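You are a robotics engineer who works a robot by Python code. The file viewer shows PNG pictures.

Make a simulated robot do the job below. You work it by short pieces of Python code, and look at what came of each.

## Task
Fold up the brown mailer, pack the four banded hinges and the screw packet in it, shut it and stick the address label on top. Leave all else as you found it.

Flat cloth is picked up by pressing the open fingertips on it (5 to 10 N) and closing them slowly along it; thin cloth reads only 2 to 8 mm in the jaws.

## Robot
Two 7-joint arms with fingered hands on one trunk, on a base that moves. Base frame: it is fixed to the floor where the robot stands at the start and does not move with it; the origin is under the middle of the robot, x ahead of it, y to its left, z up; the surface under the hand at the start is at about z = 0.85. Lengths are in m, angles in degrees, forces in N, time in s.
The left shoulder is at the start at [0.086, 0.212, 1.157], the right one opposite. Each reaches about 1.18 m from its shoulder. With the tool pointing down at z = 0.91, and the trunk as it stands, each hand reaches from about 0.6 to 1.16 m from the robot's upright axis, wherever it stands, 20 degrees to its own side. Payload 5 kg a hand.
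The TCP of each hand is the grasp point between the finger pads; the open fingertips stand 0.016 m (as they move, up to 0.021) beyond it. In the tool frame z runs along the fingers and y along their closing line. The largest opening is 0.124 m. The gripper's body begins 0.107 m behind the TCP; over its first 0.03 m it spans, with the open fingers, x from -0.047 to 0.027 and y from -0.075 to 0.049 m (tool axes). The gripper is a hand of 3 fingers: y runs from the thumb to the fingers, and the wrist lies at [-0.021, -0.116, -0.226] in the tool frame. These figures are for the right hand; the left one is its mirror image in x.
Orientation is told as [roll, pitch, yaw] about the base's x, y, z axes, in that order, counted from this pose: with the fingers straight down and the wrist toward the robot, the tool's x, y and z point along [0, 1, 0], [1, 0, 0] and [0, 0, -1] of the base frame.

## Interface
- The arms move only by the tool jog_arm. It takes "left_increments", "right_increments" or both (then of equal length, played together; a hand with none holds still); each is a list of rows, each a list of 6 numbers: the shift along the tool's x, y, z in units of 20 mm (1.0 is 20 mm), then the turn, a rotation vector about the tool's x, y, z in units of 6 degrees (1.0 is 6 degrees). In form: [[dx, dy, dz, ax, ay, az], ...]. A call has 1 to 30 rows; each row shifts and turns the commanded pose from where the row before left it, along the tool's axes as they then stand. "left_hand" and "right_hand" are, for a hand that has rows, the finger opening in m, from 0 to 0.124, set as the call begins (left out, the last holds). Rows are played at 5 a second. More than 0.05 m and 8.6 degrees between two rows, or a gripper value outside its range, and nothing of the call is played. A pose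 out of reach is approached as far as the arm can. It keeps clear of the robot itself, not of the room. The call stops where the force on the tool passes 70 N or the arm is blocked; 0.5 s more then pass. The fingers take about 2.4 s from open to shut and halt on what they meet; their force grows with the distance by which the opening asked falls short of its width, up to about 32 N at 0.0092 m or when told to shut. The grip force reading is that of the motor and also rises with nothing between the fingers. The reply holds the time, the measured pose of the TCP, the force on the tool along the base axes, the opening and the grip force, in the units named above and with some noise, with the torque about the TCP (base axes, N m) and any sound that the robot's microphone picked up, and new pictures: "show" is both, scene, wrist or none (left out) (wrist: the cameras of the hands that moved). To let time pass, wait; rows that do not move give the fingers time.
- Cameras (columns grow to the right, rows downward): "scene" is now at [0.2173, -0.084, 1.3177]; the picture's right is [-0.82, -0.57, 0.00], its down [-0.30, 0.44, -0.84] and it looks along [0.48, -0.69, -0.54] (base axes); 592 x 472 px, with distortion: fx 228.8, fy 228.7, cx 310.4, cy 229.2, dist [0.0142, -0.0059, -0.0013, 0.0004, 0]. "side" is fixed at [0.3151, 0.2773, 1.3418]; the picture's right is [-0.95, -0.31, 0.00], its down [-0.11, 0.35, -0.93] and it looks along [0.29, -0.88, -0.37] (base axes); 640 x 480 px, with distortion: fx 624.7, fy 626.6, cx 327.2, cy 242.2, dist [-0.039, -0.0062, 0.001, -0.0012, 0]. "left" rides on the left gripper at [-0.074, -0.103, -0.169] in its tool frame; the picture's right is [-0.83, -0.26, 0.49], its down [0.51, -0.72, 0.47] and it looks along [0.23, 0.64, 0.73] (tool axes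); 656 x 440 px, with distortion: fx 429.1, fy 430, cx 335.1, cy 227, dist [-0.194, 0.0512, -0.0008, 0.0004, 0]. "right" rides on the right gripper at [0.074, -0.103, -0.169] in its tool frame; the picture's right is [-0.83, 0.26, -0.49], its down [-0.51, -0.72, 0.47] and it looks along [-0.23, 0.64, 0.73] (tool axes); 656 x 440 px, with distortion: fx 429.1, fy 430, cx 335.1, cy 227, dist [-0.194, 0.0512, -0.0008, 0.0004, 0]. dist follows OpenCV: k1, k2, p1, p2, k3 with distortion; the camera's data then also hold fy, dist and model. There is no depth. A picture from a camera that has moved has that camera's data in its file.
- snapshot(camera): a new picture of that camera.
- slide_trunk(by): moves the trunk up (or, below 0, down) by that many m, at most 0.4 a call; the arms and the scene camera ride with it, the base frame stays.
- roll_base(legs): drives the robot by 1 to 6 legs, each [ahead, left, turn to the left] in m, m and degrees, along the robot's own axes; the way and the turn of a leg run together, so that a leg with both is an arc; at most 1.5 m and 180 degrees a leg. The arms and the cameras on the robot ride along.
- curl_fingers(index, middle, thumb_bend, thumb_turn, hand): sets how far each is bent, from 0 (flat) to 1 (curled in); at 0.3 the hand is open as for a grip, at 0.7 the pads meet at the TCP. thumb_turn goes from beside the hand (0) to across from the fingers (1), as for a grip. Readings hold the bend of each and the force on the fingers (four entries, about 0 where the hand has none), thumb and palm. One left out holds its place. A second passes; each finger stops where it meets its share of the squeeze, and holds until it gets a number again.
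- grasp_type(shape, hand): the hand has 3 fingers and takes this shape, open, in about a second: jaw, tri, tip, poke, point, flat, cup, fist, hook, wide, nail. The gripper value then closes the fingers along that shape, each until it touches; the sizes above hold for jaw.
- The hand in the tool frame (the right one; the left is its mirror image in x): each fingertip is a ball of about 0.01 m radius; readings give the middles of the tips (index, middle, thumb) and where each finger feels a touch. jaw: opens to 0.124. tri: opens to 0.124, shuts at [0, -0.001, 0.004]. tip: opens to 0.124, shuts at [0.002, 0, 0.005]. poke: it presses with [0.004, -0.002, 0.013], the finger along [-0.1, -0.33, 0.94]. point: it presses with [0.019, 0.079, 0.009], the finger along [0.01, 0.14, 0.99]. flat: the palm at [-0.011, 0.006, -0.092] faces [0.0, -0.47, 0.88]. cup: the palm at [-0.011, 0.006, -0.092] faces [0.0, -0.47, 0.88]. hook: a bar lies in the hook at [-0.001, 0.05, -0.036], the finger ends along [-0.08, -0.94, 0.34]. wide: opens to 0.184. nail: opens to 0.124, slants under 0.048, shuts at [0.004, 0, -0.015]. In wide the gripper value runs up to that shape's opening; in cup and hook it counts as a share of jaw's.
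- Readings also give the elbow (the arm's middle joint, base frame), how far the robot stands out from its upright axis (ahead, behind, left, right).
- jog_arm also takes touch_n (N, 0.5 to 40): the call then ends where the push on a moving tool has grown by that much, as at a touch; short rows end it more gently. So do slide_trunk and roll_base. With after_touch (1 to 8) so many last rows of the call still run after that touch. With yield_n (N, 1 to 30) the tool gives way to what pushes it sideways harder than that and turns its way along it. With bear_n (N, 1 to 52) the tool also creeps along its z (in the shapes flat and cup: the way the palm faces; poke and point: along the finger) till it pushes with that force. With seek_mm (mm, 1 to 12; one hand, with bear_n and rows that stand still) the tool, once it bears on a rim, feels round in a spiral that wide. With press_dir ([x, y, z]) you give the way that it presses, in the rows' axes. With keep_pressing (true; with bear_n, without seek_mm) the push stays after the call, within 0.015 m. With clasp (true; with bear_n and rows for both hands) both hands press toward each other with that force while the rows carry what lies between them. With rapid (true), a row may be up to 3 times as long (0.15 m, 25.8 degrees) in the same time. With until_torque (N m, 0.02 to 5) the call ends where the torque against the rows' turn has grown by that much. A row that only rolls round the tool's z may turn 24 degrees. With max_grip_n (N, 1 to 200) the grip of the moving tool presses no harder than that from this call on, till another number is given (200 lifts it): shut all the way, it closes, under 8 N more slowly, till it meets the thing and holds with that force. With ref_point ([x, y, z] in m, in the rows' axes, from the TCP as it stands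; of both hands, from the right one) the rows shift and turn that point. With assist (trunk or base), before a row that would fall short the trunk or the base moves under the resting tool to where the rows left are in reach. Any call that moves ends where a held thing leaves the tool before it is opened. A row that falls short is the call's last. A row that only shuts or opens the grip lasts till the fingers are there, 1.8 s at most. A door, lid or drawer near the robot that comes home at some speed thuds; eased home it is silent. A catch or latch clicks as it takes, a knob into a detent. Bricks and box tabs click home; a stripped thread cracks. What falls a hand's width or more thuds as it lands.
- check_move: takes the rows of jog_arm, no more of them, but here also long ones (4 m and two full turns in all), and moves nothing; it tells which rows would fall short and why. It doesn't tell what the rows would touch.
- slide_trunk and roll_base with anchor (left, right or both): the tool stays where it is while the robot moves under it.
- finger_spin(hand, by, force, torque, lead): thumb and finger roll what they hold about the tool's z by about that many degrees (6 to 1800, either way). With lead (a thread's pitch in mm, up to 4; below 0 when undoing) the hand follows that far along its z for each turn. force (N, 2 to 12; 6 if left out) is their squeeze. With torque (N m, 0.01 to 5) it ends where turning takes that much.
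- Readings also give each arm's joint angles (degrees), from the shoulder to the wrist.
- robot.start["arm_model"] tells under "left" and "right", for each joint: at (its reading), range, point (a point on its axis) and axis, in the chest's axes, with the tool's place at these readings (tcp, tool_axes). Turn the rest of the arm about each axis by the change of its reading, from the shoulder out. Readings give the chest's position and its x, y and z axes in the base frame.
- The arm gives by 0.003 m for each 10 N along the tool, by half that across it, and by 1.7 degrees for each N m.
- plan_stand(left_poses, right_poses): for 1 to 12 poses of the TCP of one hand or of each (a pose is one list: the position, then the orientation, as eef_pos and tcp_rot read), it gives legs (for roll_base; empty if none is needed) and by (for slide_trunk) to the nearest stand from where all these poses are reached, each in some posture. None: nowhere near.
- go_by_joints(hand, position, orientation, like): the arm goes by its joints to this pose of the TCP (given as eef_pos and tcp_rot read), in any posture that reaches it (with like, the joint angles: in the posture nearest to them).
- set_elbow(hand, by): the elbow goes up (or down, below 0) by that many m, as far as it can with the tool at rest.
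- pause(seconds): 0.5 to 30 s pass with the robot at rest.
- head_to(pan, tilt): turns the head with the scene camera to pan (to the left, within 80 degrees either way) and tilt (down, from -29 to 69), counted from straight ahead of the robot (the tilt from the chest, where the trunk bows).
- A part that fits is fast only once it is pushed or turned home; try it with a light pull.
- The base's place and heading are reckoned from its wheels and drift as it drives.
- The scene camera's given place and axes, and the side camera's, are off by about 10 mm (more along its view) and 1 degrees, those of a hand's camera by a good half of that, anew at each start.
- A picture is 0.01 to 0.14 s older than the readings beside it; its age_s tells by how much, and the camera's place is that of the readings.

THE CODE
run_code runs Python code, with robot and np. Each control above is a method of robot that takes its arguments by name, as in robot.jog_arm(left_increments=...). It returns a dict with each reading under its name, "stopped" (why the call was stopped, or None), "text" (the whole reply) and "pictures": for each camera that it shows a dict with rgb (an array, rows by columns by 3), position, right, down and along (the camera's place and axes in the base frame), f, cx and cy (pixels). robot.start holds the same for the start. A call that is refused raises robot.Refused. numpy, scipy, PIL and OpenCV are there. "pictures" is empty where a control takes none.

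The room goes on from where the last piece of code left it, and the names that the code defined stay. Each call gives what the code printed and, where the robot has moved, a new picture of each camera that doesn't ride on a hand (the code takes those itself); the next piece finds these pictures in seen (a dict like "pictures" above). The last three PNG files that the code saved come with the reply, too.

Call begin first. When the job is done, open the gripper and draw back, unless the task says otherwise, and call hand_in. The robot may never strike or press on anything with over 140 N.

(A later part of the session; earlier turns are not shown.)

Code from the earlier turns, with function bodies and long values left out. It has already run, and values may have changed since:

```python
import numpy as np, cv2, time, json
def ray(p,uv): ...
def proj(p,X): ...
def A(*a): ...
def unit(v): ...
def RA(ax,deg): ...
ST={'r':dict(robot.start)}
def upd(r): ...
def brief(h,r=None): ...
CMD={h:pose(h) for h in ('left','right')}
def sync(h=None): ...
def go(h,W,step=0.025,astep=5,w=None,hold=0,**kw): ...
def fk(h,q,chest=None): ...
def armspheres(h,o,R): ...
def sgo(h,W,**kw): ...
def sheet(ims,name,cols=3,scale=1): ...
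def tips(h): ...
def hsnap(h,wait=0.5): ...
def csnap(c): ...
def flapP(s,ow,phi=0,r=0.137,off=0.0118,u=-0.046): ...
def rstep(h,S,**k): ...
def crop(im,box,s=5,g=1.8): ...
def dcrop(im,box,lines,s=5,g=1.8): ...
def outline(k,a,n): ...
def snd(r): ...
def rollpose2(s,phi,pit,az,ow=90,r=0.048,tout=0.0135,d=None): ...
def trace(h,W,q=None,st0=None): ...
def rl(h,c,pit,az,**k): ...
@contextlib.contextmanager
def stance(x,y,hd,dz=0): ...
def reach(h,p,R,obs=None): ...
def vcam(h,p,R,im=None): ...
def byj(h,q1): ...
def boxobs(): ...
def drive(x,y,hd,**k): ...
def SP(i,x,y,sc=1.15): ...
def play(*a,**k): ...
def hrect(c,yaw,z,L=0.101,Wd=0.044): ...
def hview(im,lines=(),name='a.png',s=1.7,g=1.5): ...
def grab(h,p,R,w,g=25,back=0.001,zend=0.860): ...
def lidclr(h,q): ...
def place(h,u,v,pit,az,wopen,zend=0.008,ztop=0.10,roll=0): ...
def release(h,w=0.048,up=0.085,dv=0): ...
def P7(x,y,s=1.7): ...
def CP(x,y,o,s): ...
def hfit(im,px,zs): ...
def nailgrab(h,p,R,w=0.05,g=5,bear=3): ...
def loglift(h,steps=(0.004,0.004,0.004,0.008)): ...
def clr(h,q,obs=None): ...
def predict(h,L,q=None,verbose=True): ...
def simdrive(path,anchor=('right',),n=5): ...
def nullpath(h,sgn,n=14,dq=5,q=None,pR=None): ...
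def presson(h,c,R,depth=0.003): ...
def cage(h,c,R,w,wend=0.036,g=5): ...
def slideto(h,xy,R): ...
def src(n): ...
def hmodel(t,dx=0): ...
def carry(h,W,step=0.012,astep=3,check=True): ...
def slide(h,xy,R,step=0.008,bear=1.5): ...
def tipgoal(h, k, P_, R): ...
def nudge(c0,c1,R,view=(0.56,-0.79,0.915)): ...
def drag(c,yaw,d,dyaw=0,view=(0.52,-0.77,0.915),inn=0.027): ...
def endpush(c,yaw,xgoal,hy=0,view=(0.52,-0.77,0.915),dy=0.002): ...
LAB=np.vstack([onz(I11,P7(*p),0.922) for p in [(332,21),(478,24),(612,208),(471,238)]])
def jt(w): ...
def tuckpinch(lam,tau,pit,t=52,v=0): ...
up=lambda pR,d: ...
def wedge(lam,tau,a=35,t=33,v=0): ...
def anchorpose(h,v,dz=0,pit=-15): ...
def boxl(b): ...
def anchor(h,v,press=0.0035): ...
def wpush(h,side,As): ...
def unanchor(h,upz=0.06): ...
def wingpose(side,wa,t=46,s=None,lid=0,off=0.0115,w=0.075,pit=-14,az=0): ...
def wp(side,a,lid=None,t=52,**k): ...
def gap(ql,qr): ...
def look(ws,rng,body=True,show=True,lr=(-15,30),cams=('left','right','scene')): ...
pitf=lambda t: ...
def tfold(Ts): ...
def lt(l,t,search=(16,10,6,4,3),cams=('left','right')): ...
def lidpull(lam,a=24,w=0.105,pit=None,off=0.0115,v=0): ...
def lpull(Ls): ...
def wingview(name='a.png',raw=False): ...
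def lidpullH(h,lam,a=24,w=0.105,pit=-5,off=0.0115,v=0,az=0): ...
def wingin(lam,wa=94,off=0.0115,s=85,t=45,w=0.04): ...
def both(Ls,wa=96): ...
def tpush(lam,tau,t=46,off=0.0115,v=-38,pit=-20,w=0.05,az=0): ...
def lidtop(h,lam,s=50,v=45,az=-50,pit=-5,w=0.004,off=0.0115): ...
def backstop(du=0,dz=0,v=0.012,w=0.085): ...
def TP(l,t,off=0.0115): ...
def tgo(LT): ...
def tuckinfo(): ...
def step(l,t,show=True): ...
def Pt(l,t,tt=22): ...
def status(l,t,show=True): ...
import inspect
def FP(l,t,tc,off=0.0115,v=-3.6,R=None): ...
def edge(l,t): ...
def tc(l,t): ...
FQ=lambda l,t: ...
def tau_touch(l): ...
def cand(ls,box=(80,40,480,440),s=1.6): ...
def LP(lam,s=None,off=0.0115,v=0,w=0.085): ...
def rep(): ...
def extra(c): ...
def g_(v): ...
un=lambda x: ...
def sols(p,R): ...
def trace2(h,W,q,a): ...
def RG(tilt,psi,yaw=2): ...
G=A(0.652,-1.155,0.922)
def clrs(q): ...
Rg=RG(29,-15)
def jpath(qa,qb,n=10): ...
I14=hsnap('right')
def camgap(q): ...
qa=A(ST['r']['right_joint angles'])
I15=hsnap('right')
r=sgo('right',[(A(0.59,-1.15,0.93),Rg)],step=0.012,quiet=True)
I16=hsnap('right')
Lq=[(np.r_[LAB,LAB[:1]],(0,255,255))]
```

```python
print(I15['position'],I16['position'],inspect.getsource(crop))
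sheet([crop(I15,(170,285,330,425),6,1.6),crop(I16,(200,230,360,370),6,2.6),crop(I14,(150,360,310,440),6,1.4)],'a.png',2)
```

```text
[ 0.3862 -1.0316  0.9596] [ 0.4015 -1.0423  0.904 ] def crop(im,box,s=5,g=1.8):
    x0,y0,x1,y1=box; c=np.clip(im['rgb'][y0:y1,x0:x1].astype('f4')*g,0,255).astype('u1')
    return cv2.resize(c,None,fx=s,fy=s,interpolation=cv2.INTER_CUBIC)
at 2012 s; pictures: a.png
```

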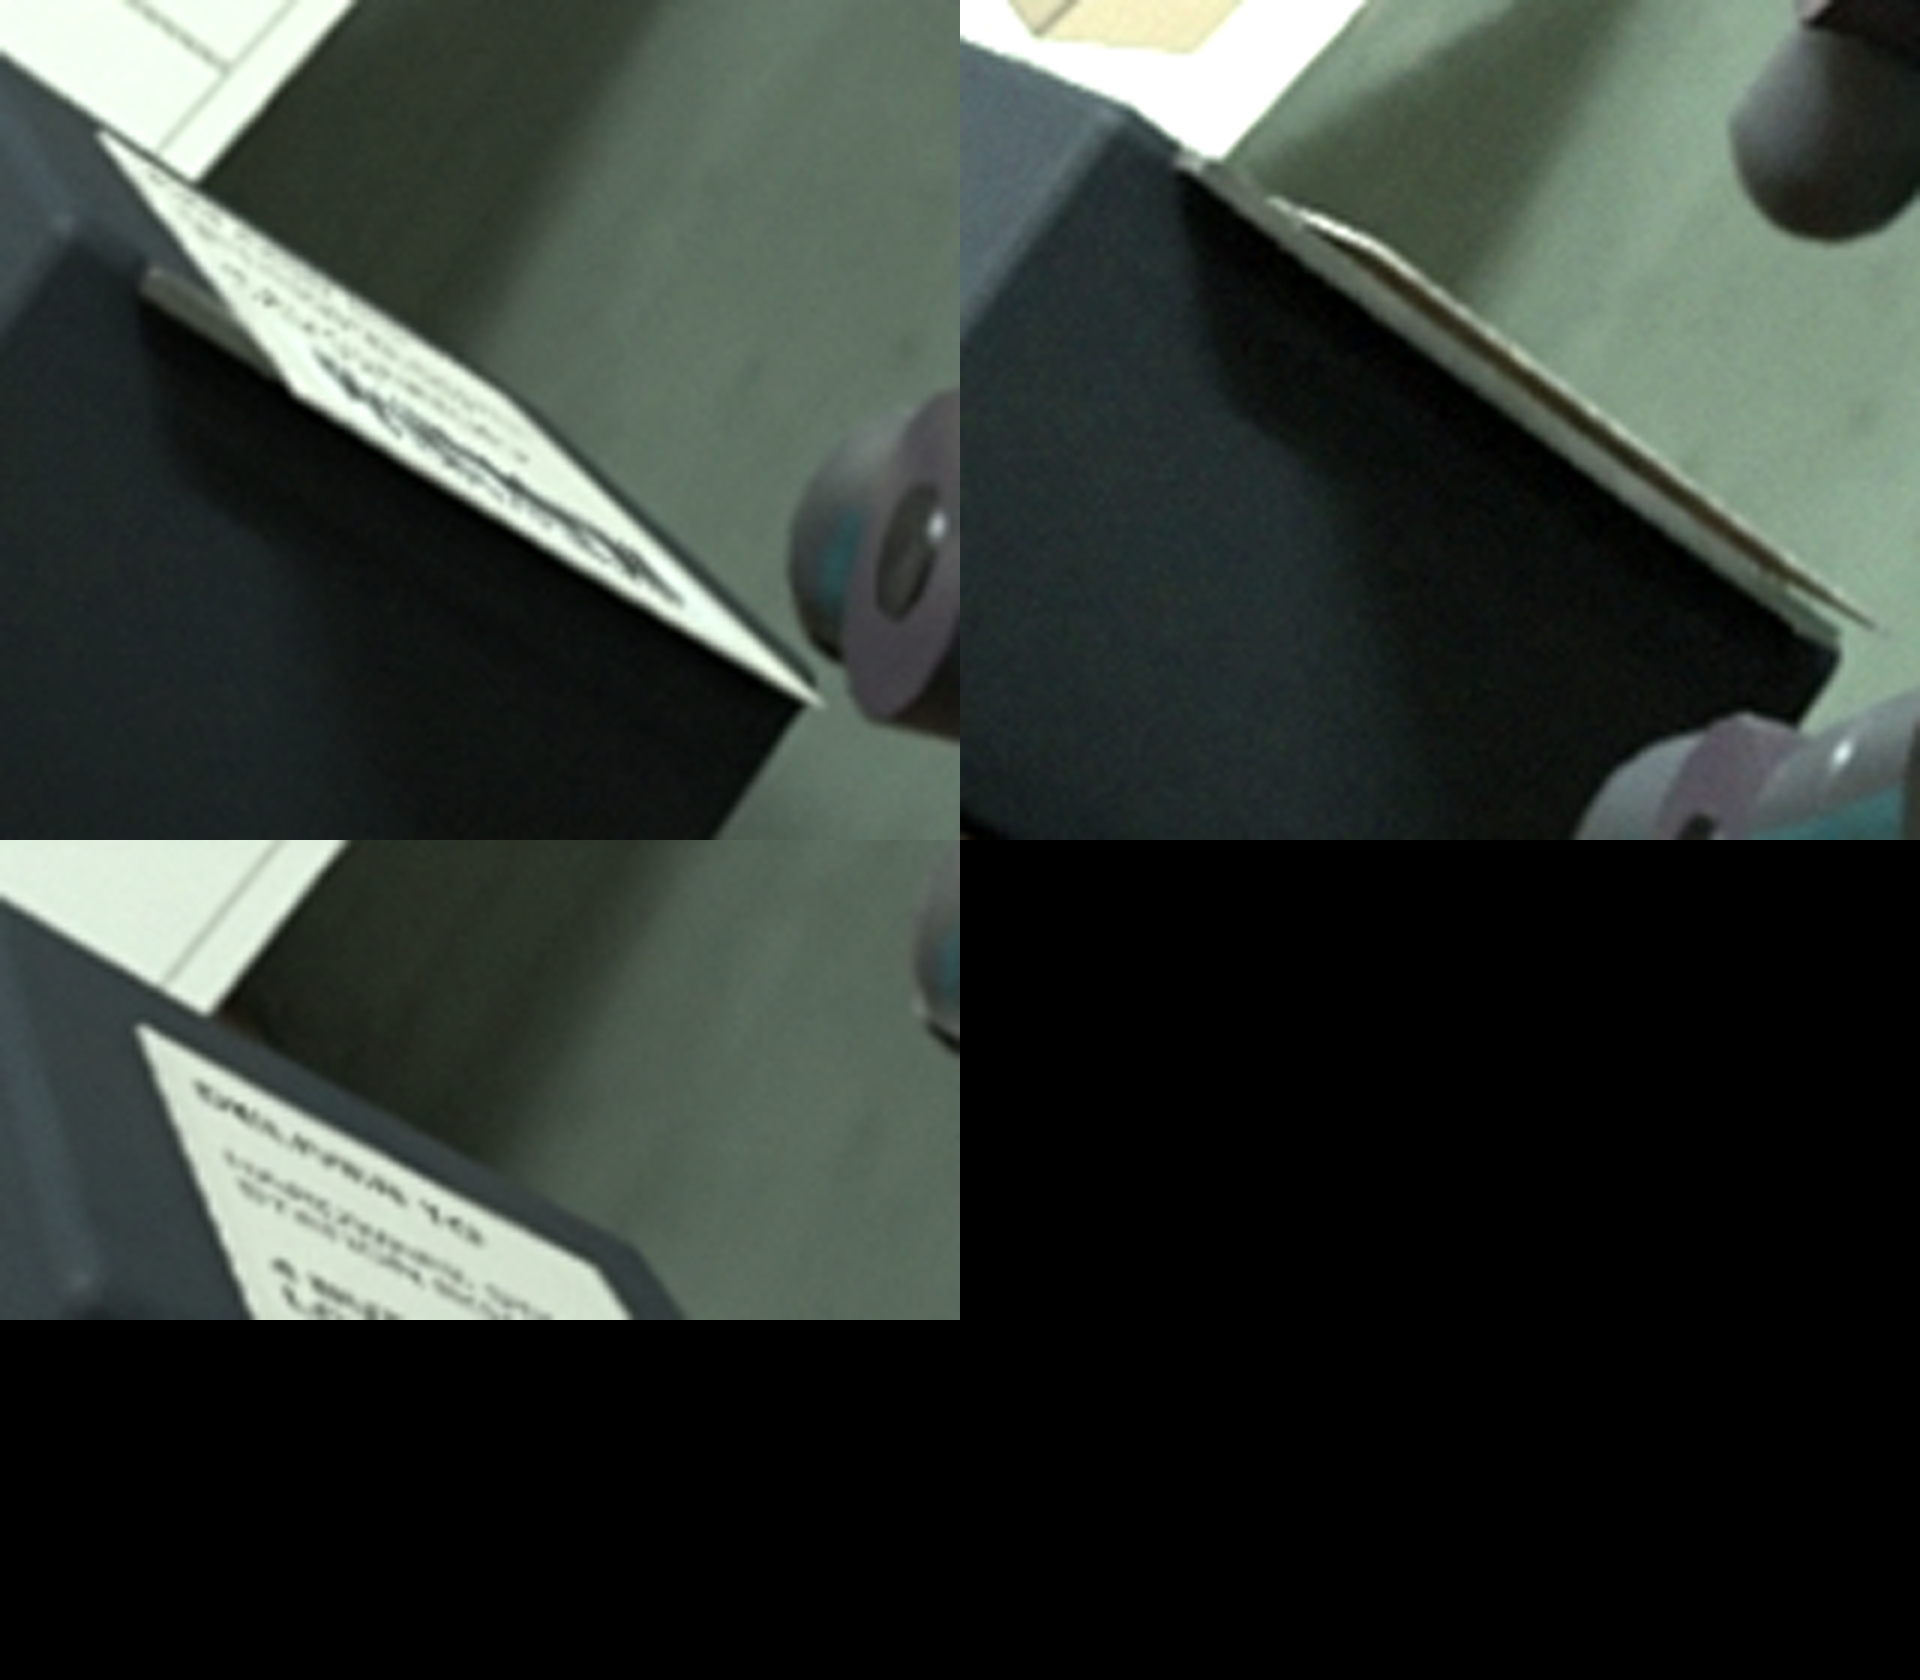

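```python
def tri2(obs):
    M_=np.zeros((3,3)); b_=np.zeros(3)
    for im,uv in obs:
        d=unit(ray(im,A(uv).reshape(1,2))[0]); Pm=np.eye(3)-np.outer(d,d); M_+=Pm; b_+=Pm@A(im['position'])
    X_=np.linalg.solve(M_,b_); return X_.round(4),[ (proj(im,X_)[0]-A(uv)).round(1).tolist() for im,uv in obs]
a15=lambda x,y:(I15,A(x,y)/6+A(170,285)-0.5); a16=lambda x,y:(I16,A(x-960,y)/6+A(200,230)-0.5); a14=lambda x,y:(I14,A(x,y-840)/6+A(150,360)-0.5)
print('FL',tri2([a15(97,131),a14(137,1024)])); print('FR',tri2([a15(505,390),a14(597,1268)]))
print('NL',tri2([a15(299,395),a16(1378,243)])); print('NR',tri2([a15(825,708),a16(1885,633)]))
print('plate L',tri2([a15(150,272),a16(1188,152)]),tri2([a15(141,292),a16(1175,167)]))
print('disp top corner',tri2([a15(68,222),a16(1118,112),a14(82,1285)]))
```

```text
FL (array([ 0.7452, -1.1152,  0.9268]), [[-0.0, -0.0], [0.0, -0.0]])
FR (array([ 0.7428, -1.1865,  0.9285]), [[0.1, -0.0], [-0.1, -0.0]])
NL (array([ 0.6374, -1.1233,  0.926 ]), [[1.0, 0.6], [-1.0, -0.7]])
NR (array([ 0.644 , -1.1999,  0.9259]), [[1.1, 0.7], [-1.0, -0.8]])
plate L (array([ 0.6683, -1.1115,  0.9244]), [[0.2, 0.1], [-0.1, -0.1]]) (array([ 0.6666, -1.1112,  0.9222]), [[-0.2, -0.1], [0.3, 0.1]])
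disp top corner (array([ 0.6688, -1.1015,  0.9233]), [[0.5, 1.4], [-1.9, -1.5], [1.6, -0.1]])
at 2012 s; pictures: none, as the robot has not moved
```

```python
NE=A(0.641,-1.162,0.926); fl=RA((0,0,1),2.5)@A(1,0,0); ll=RA((0,0,1),2.5)@A(0,1,0)
def labpts(NE_,f_=fl,l_=ll): return A([NE_+0.116*f_+0.0375*l_,NE_+0.116*f_-0.0375*l_,NE_-0.0375*l_,NE_+0.0375*l_,NE_+0.116*f_+0.0375*l_])
Rg=RG(29,-15,2.5)
PIN=A(-0.001,-0.0005,0.0045)
Pp=NE+0.016*fl+0.002*ll; G=Pp-Rg@PIN
r=sgo('right',[(G-0.035*fl,Rg)],step=0.008,w=0.028,hold=3,quiet=True); brief('right')
print(((tips('right')-NE)@np.c_[fl,ll,A(0,0,1)]*1000).round(1))
I17=hsnap('right'); s_=csnap('side')
sheet([dcrop(I17,(170,190,450,440),[(labpts(NE),(0,255,255))],3.4,2.2),crop(s_,(310,130,470,250),6,1.8)],'a.png',2)
```

```text
pred right clear (0.039, 'cam', 'table') ikerr 0.0000 q [  45.   14.   71.   58.   72.  -74. -105.] elb [ 0.29 -0.7   1.01]
right pos [0.6177, -1.1578, 0.9291] rot [-14.7, -61.1, 2.2] F [0.0, -0.9, 0.4] w 0.027 ff [0.0, 0.0, 0.0, 0.0, 0.0, 0.0] elb [0.293, -0.7018, 1.0089] q [45.1, 14.3, 71.8, 58.2, 70.9, -74.5, -105.4] 
[[ -5.6  11.3  20.7]
 [-10.4 -11.4  23.8]
 [-31.8   4.8 -19.7]]
at 2014 s; pictures: scene, side, a.png
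```

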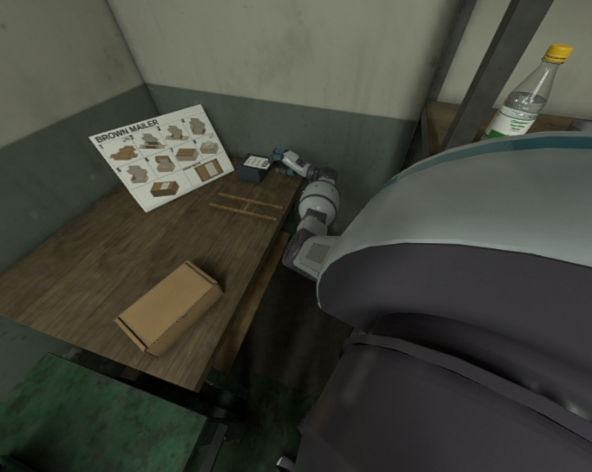

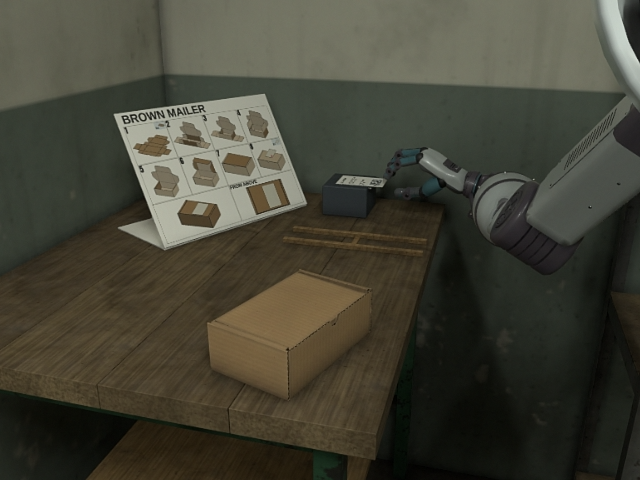

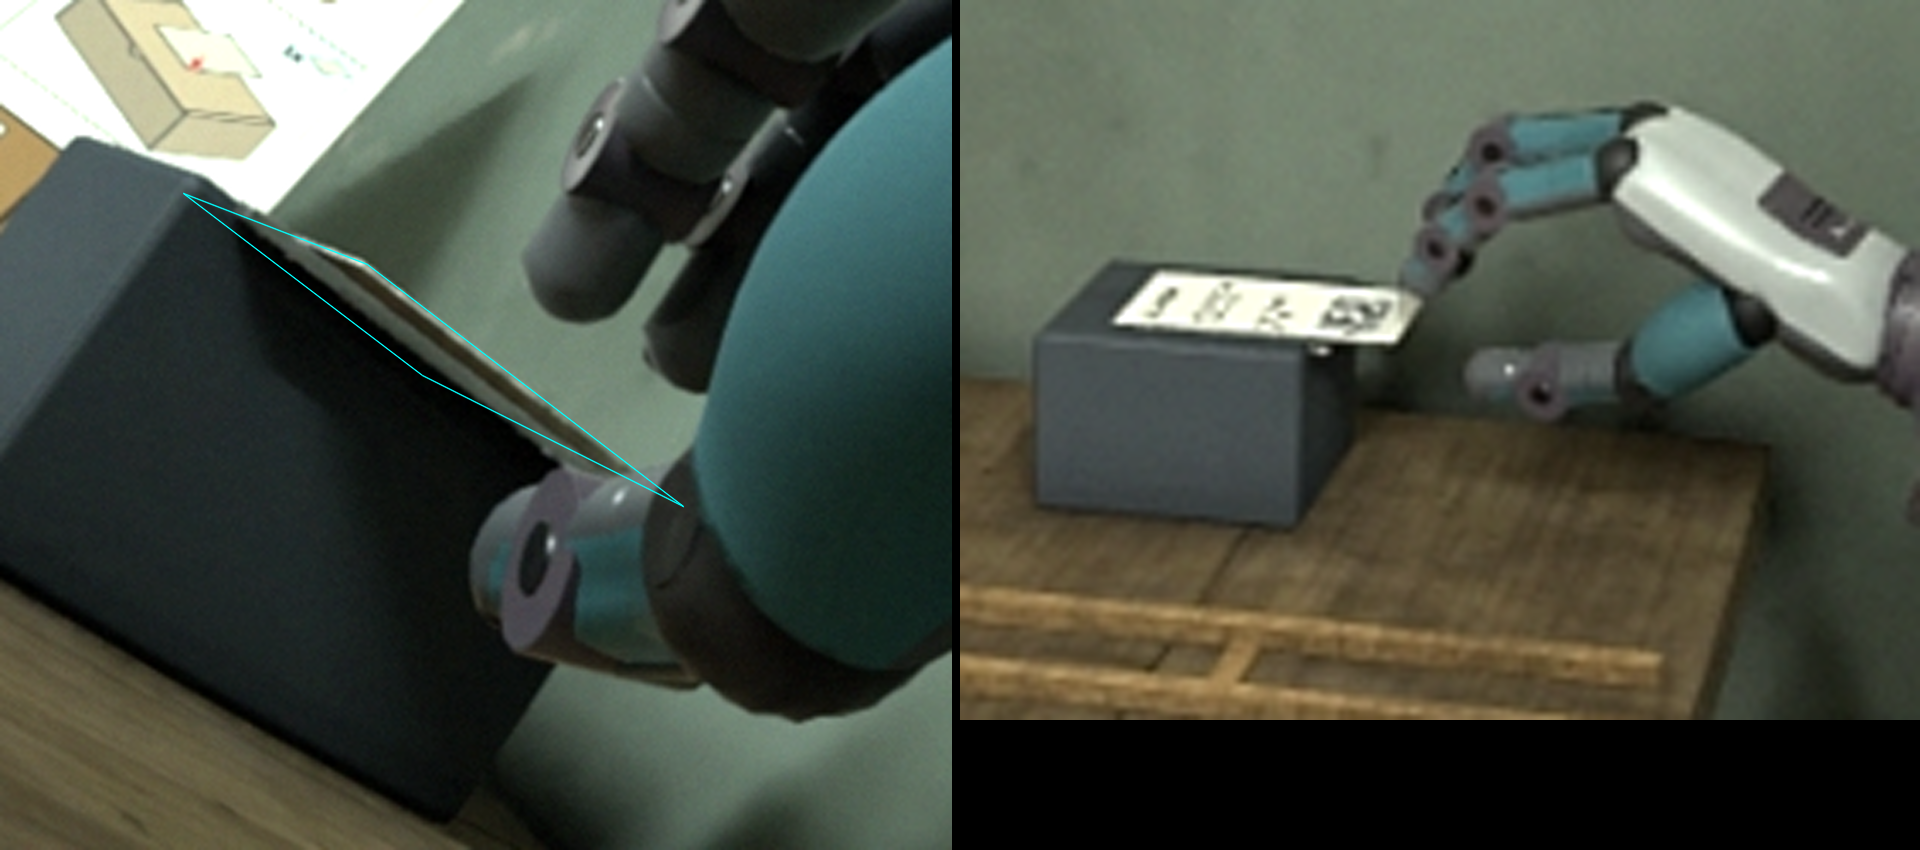

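```python
def rel_tips(): print(((tips('right')-NE)@np.c_[fl,ll,A(0,0,1)]*1000).round(1).tolist())
r=go('right',[(G-A(0,0,0.001),Rg)],step=0.004,touch_n=3,quiet=True); brief('right'); rel_tips()
r=go('right',[CMD['right']],w=0.010,hold=4,quiet=True,max_grip_n=8); brief('right'); rel_tips()
def lv(box=(170,190,450,440),sb=(310,130,470,250),L_=None):
    global I17
    I17=hsnap('right'); s_=csnap('side')
    sheet([dcrop(I17,box,L_ or [],3.4*280/(box[2]-box[0]),2.2),crop(s_,sb,6*160/(sb[2]-sb[0]),1.8)],'a.png',2)
lv()
```

```text
right pos [0.6538, -1.1572, 0.9277] rot [-14.6, -61.0, 2.0] F [-0.3, -0.3, 0.3] w 0.027 ff [0.0, 0.0, 0.0, 0.0, 0.0, 0.0] elb [0.3065, -0.7066, 1.0184] q [47.2, 14.6, 70.5, 54.3, 70.5, -71.9, -107.7] 
[[30.5, 10.3, 19.2], [25.0, -11.9, 21.1], [4.9, 3.4, -22.8]]
right pos [0.6537, -1.1571, 0.9277] rot [-14.6, -61.1, 2.1] F [0.2, 0.0, 0.1] w 0.011 ff [0.1, 0.0, 0.0, 0.0, 0.1, 0.0] elb [0.3065, -0.7066, 1.0184] q [47.2, 14.6, 70.5, 54.4, 70.5, -71.9, -107.7] 
[[25.8, 10.5, 10.6], [20.1, -13.0, 14.6], [7.3, 3.7, -14.1]]
at 2019 s; pictures: scene, side, a.png
```

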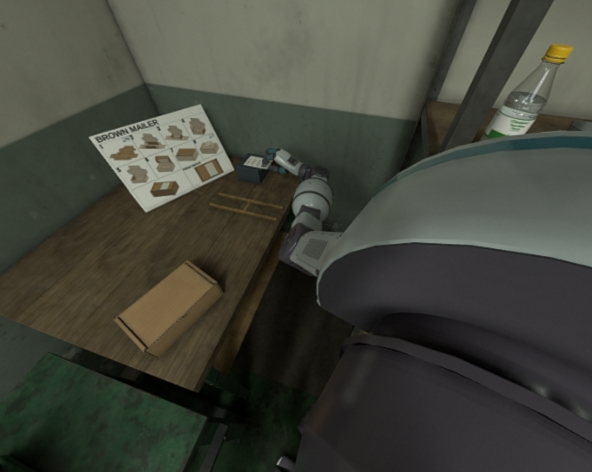

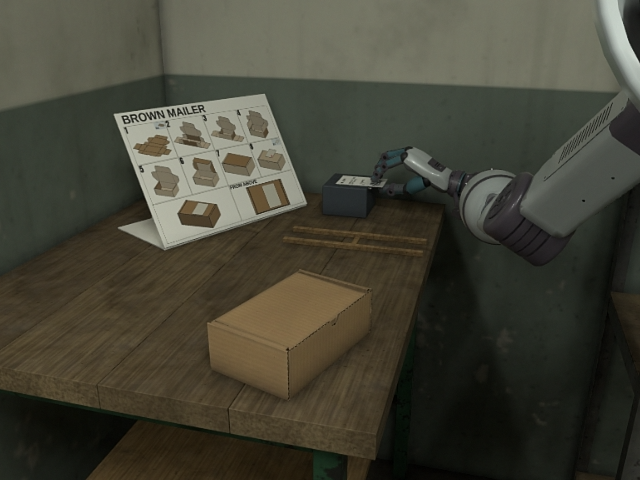

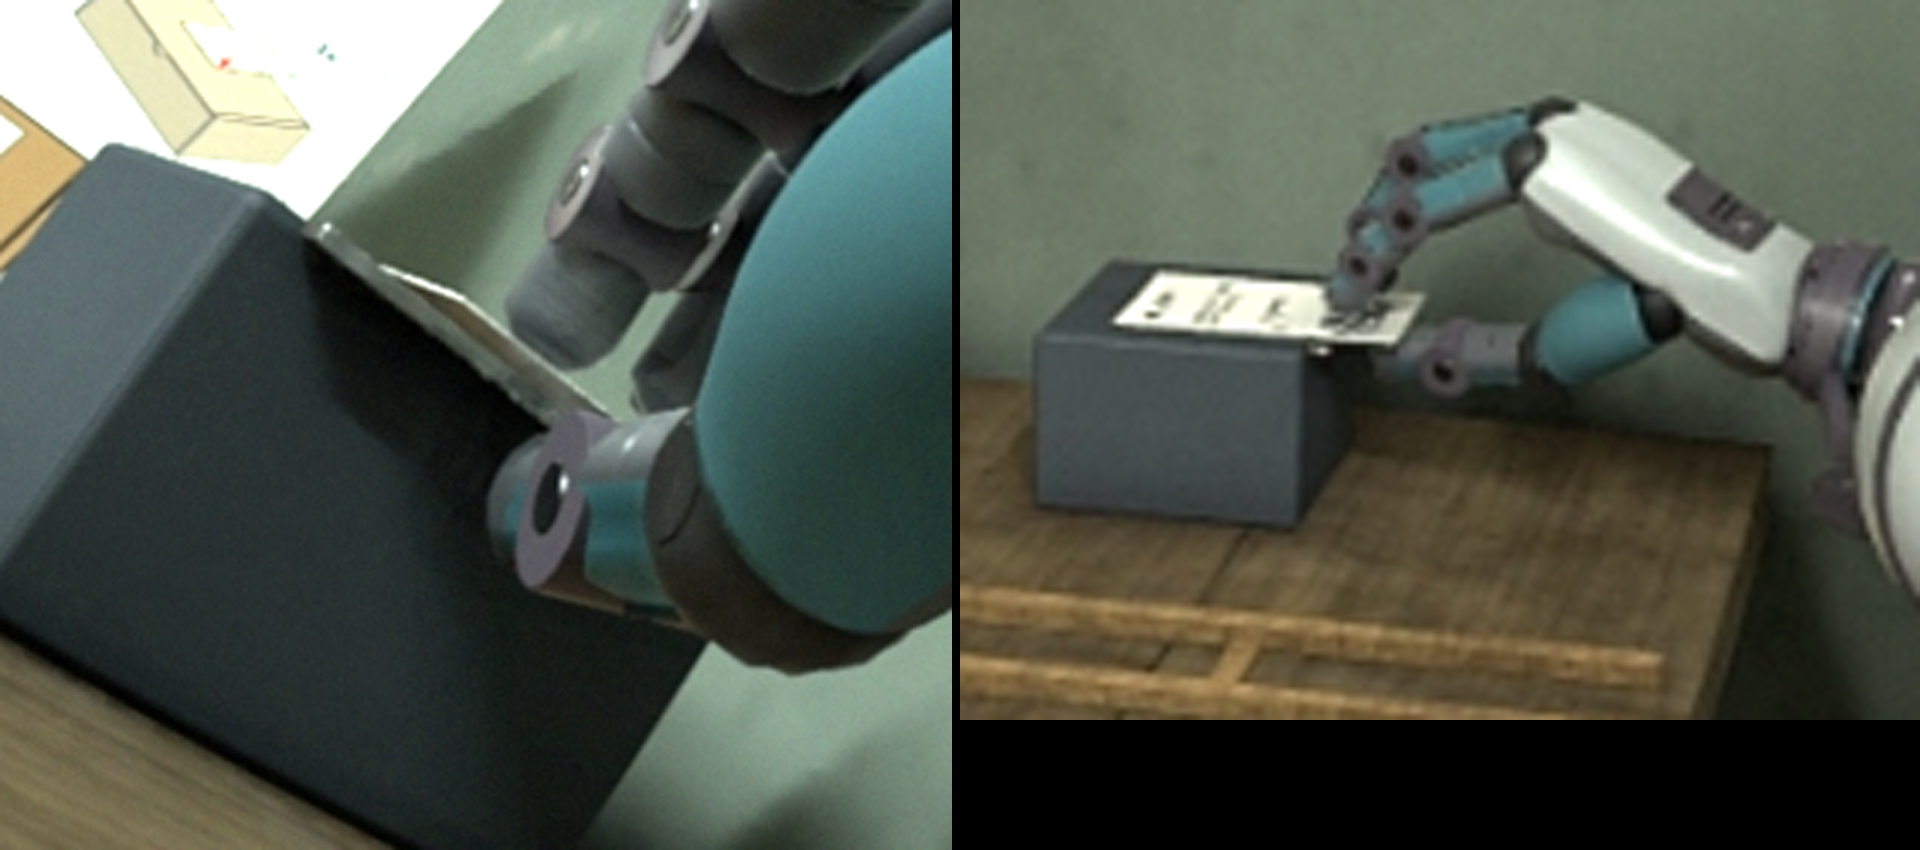

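```python
r=go('right',[(G+A(0,0,0.002)+0.001*fl,Rg)],step=0.002,quiet=True)
r=go('right',[CMD['right']],w=0.0,hold=8,quiet=True,max_grip_n=8); r=upd(robot.pause(seconds=0.6)); brief('right'); rel_tips(); print(r['right_mean force'],r.get('right_touch'),r['right_grip_force'],snd(r))
lv()
```

```text
right pos [0.654, -1.1564, 0.9319] rot [-14.5, -61.3, 2.2] F [-0.1, 0.3, 1.4] w 0.0026 ff [6.9, 0.3, 0.0, 0.0, 5.9, 0.0] elb [0.3088, -0.7026, 1.0211] q [47.2, 14.4, 70.4, 54.7, 70.6, -71.9, -107.3] 
[[24.3, 11.2, 10.7], [16.5, -11.7, 12.6], [10.8, 4.9, -4.4]]
[0.2, 0.53, 1.05] [[0.0091, 0.0032, 0.008], None, [-0.0012, -0.0063, -0.006]] 7.8 ['stops so far: 3']
at 2023 s; pictures: scene, side, a.png
```

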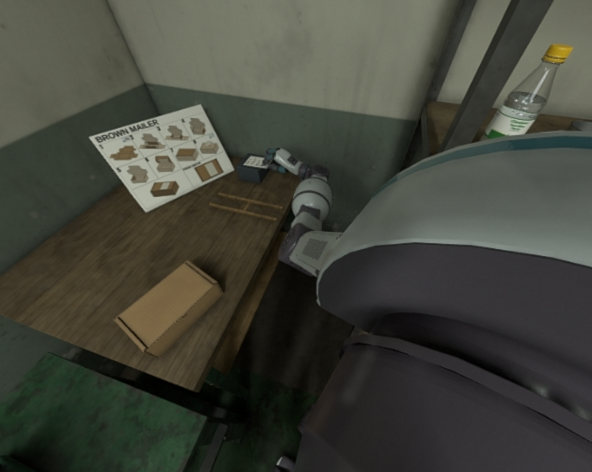

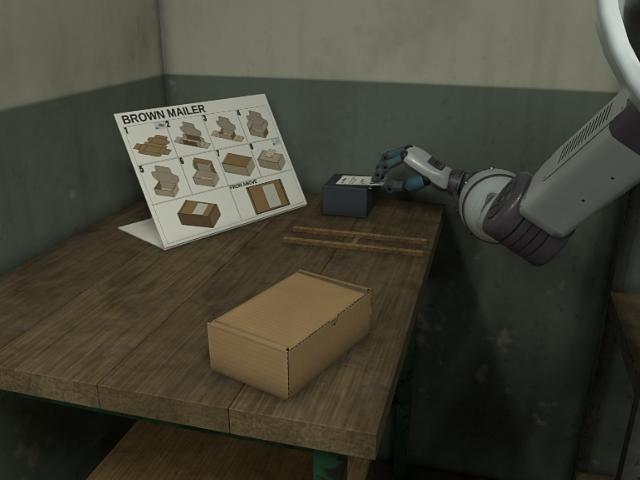

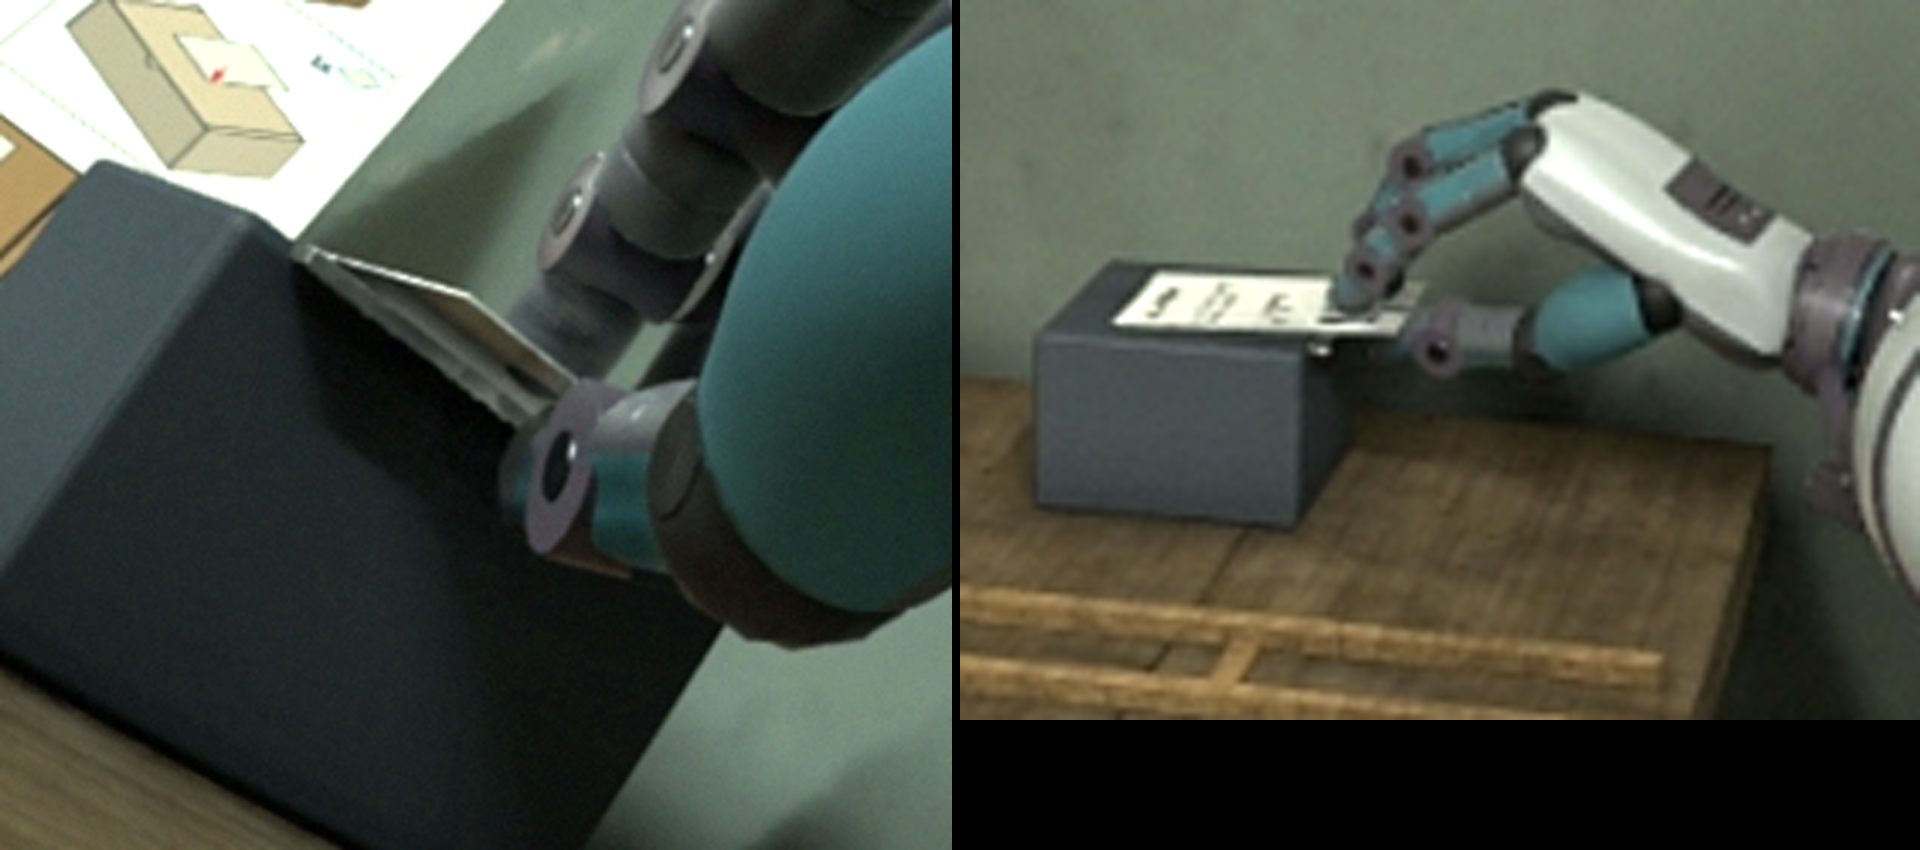

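```python
G1=CMD['right'][0].copy()
def arcp(a,L_=0.099): return G1+fl*L_*(np.cos(np.radians(2))-np.cos(np.radians(a)))+A(0,0,L_*(np.sin(np.radians(a))-np.sin(np.radians(2))))
def rp():
    r=upd(robot.pause(seconds=0.5)); print(r['right_eef_pos'],'F',r['right_mean force'],'w',r['right_grip_width'],r['right_finger forces'],r.get('right_touch'),r['stopped'],snd(r))
for a in (6,12):
    r=go('right',[(arcp(a),Rg)],step=0.0015,quiet=True); print(r['stopped']); rp()
lv()
```

```text
None
[0.6538, -1.1563, 0.9388] F [0.05, 0.22, 0.73] w 0.0025 [4.9, 0.3, 0.1, 0.1, 4.6, 0.1] [[0.0083, 0.003, 0.0082], [-0.0145, 0.0001, 0.0068], [-0.0006, -0.0039, -0.0032]] None ['stops so far: 3']
None
[0.6561, -1.1567, 0.9482] F [0.28, -0.2, 0.11] w 0.0025 [3.8, 1.0, 0.0, 0.1, 4.5, 0.0] [[0.008, 0.0004, 0.0065], [-0.0146, -0.0005, 0.0054], [-0.0008, -0.0019, -0.0008]] None ['stops so far: 3']
at 2028 s; pictures: scene, side, a.png
```

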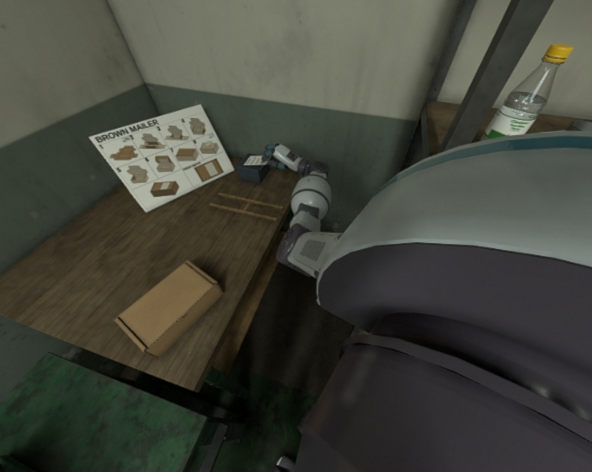

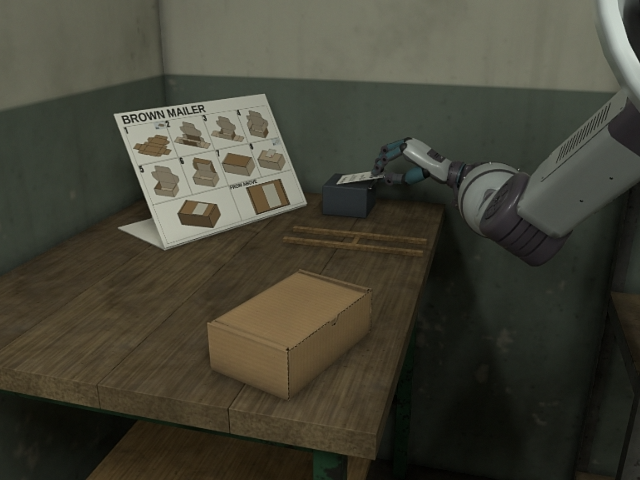

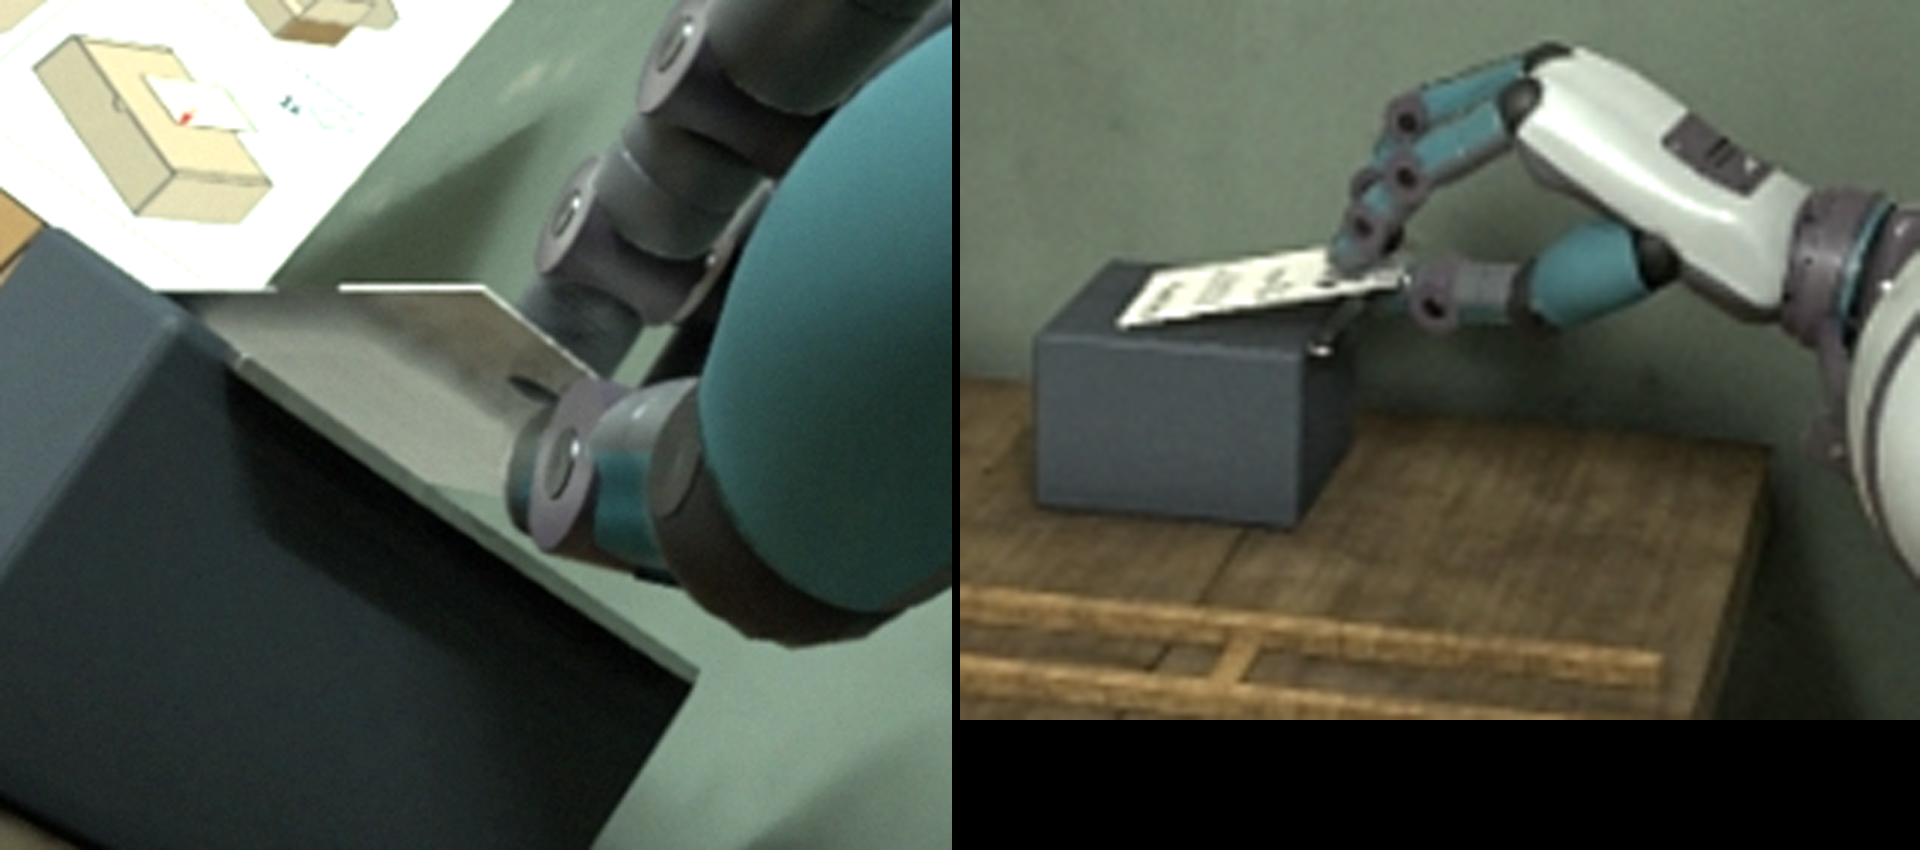

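```python
for a in (18,25):
    r=go('right',[(arcp(a),Rg)],step=0.002,quiet=True); print(r['stopped']); rp()
r=go('right',[CMD['right']],w=0.0,hold=3,quiet=True,max_grip_n=12); rp()
r=go('right',[(arcp(30),Rg),(arcp(30)+A(0,0,0.02),Rg)],step=0.0025,quiet=True); print(r['stopped']); rp()
lv(sb=(310,110,470,230))
```

```text
None
[0.6588, -1.1566, 0.9596] F [-0.19, 0.02, 0.34] w 0.0033 [3.1, 1.5, 0.0, 0.0, 4.6, 0.1] [[0.0082, 0.0008, 0.0049], [-0.0144, -0.0013, 0.0056], [0.0002, -0.0021, 0.0014]] None ['stops so far: 3']
None
[0.6644, -1.1571, 0.9694] F [0.05, 0.13, 0.11] w 0.0007 [3.3, 1.8, 0.1, 0.1, 4.8, 0.0] [[0.009, -0.0013, 0.0048], [-0.0158, -0.0015, 0.0042], [0.0003, -0.0021, 0.0025]] None ['stops so far: 3']
[0.6643, -1.157, 0.9696] F [-0.1, 0.22, 0.18] w 0.0 [5.5, 3.6, 0.0, 0.1, 8.9, 0.0] [[0.0072, 0.0007, 0.0055], [-0.0152, -0.0028, 0.004], [-0.0006, -0.0023, 0.0027]] None ['stops so far: 3']
None
[0.6673, -1.1559, 0.9979] F [-0.25, 0.42, 0.25] w 0.0 [5.7, 3.3, 0.1, 0.0, 9.0, 0.0] [[0.0091, 0.0002, 0.0048], [-0.0156, -0.0028, 0.0033], [0.0004, -0.0001, 0.0032]] None ['stops so far: 3']
at 2037 s; pictures: scene, side, a.png
```

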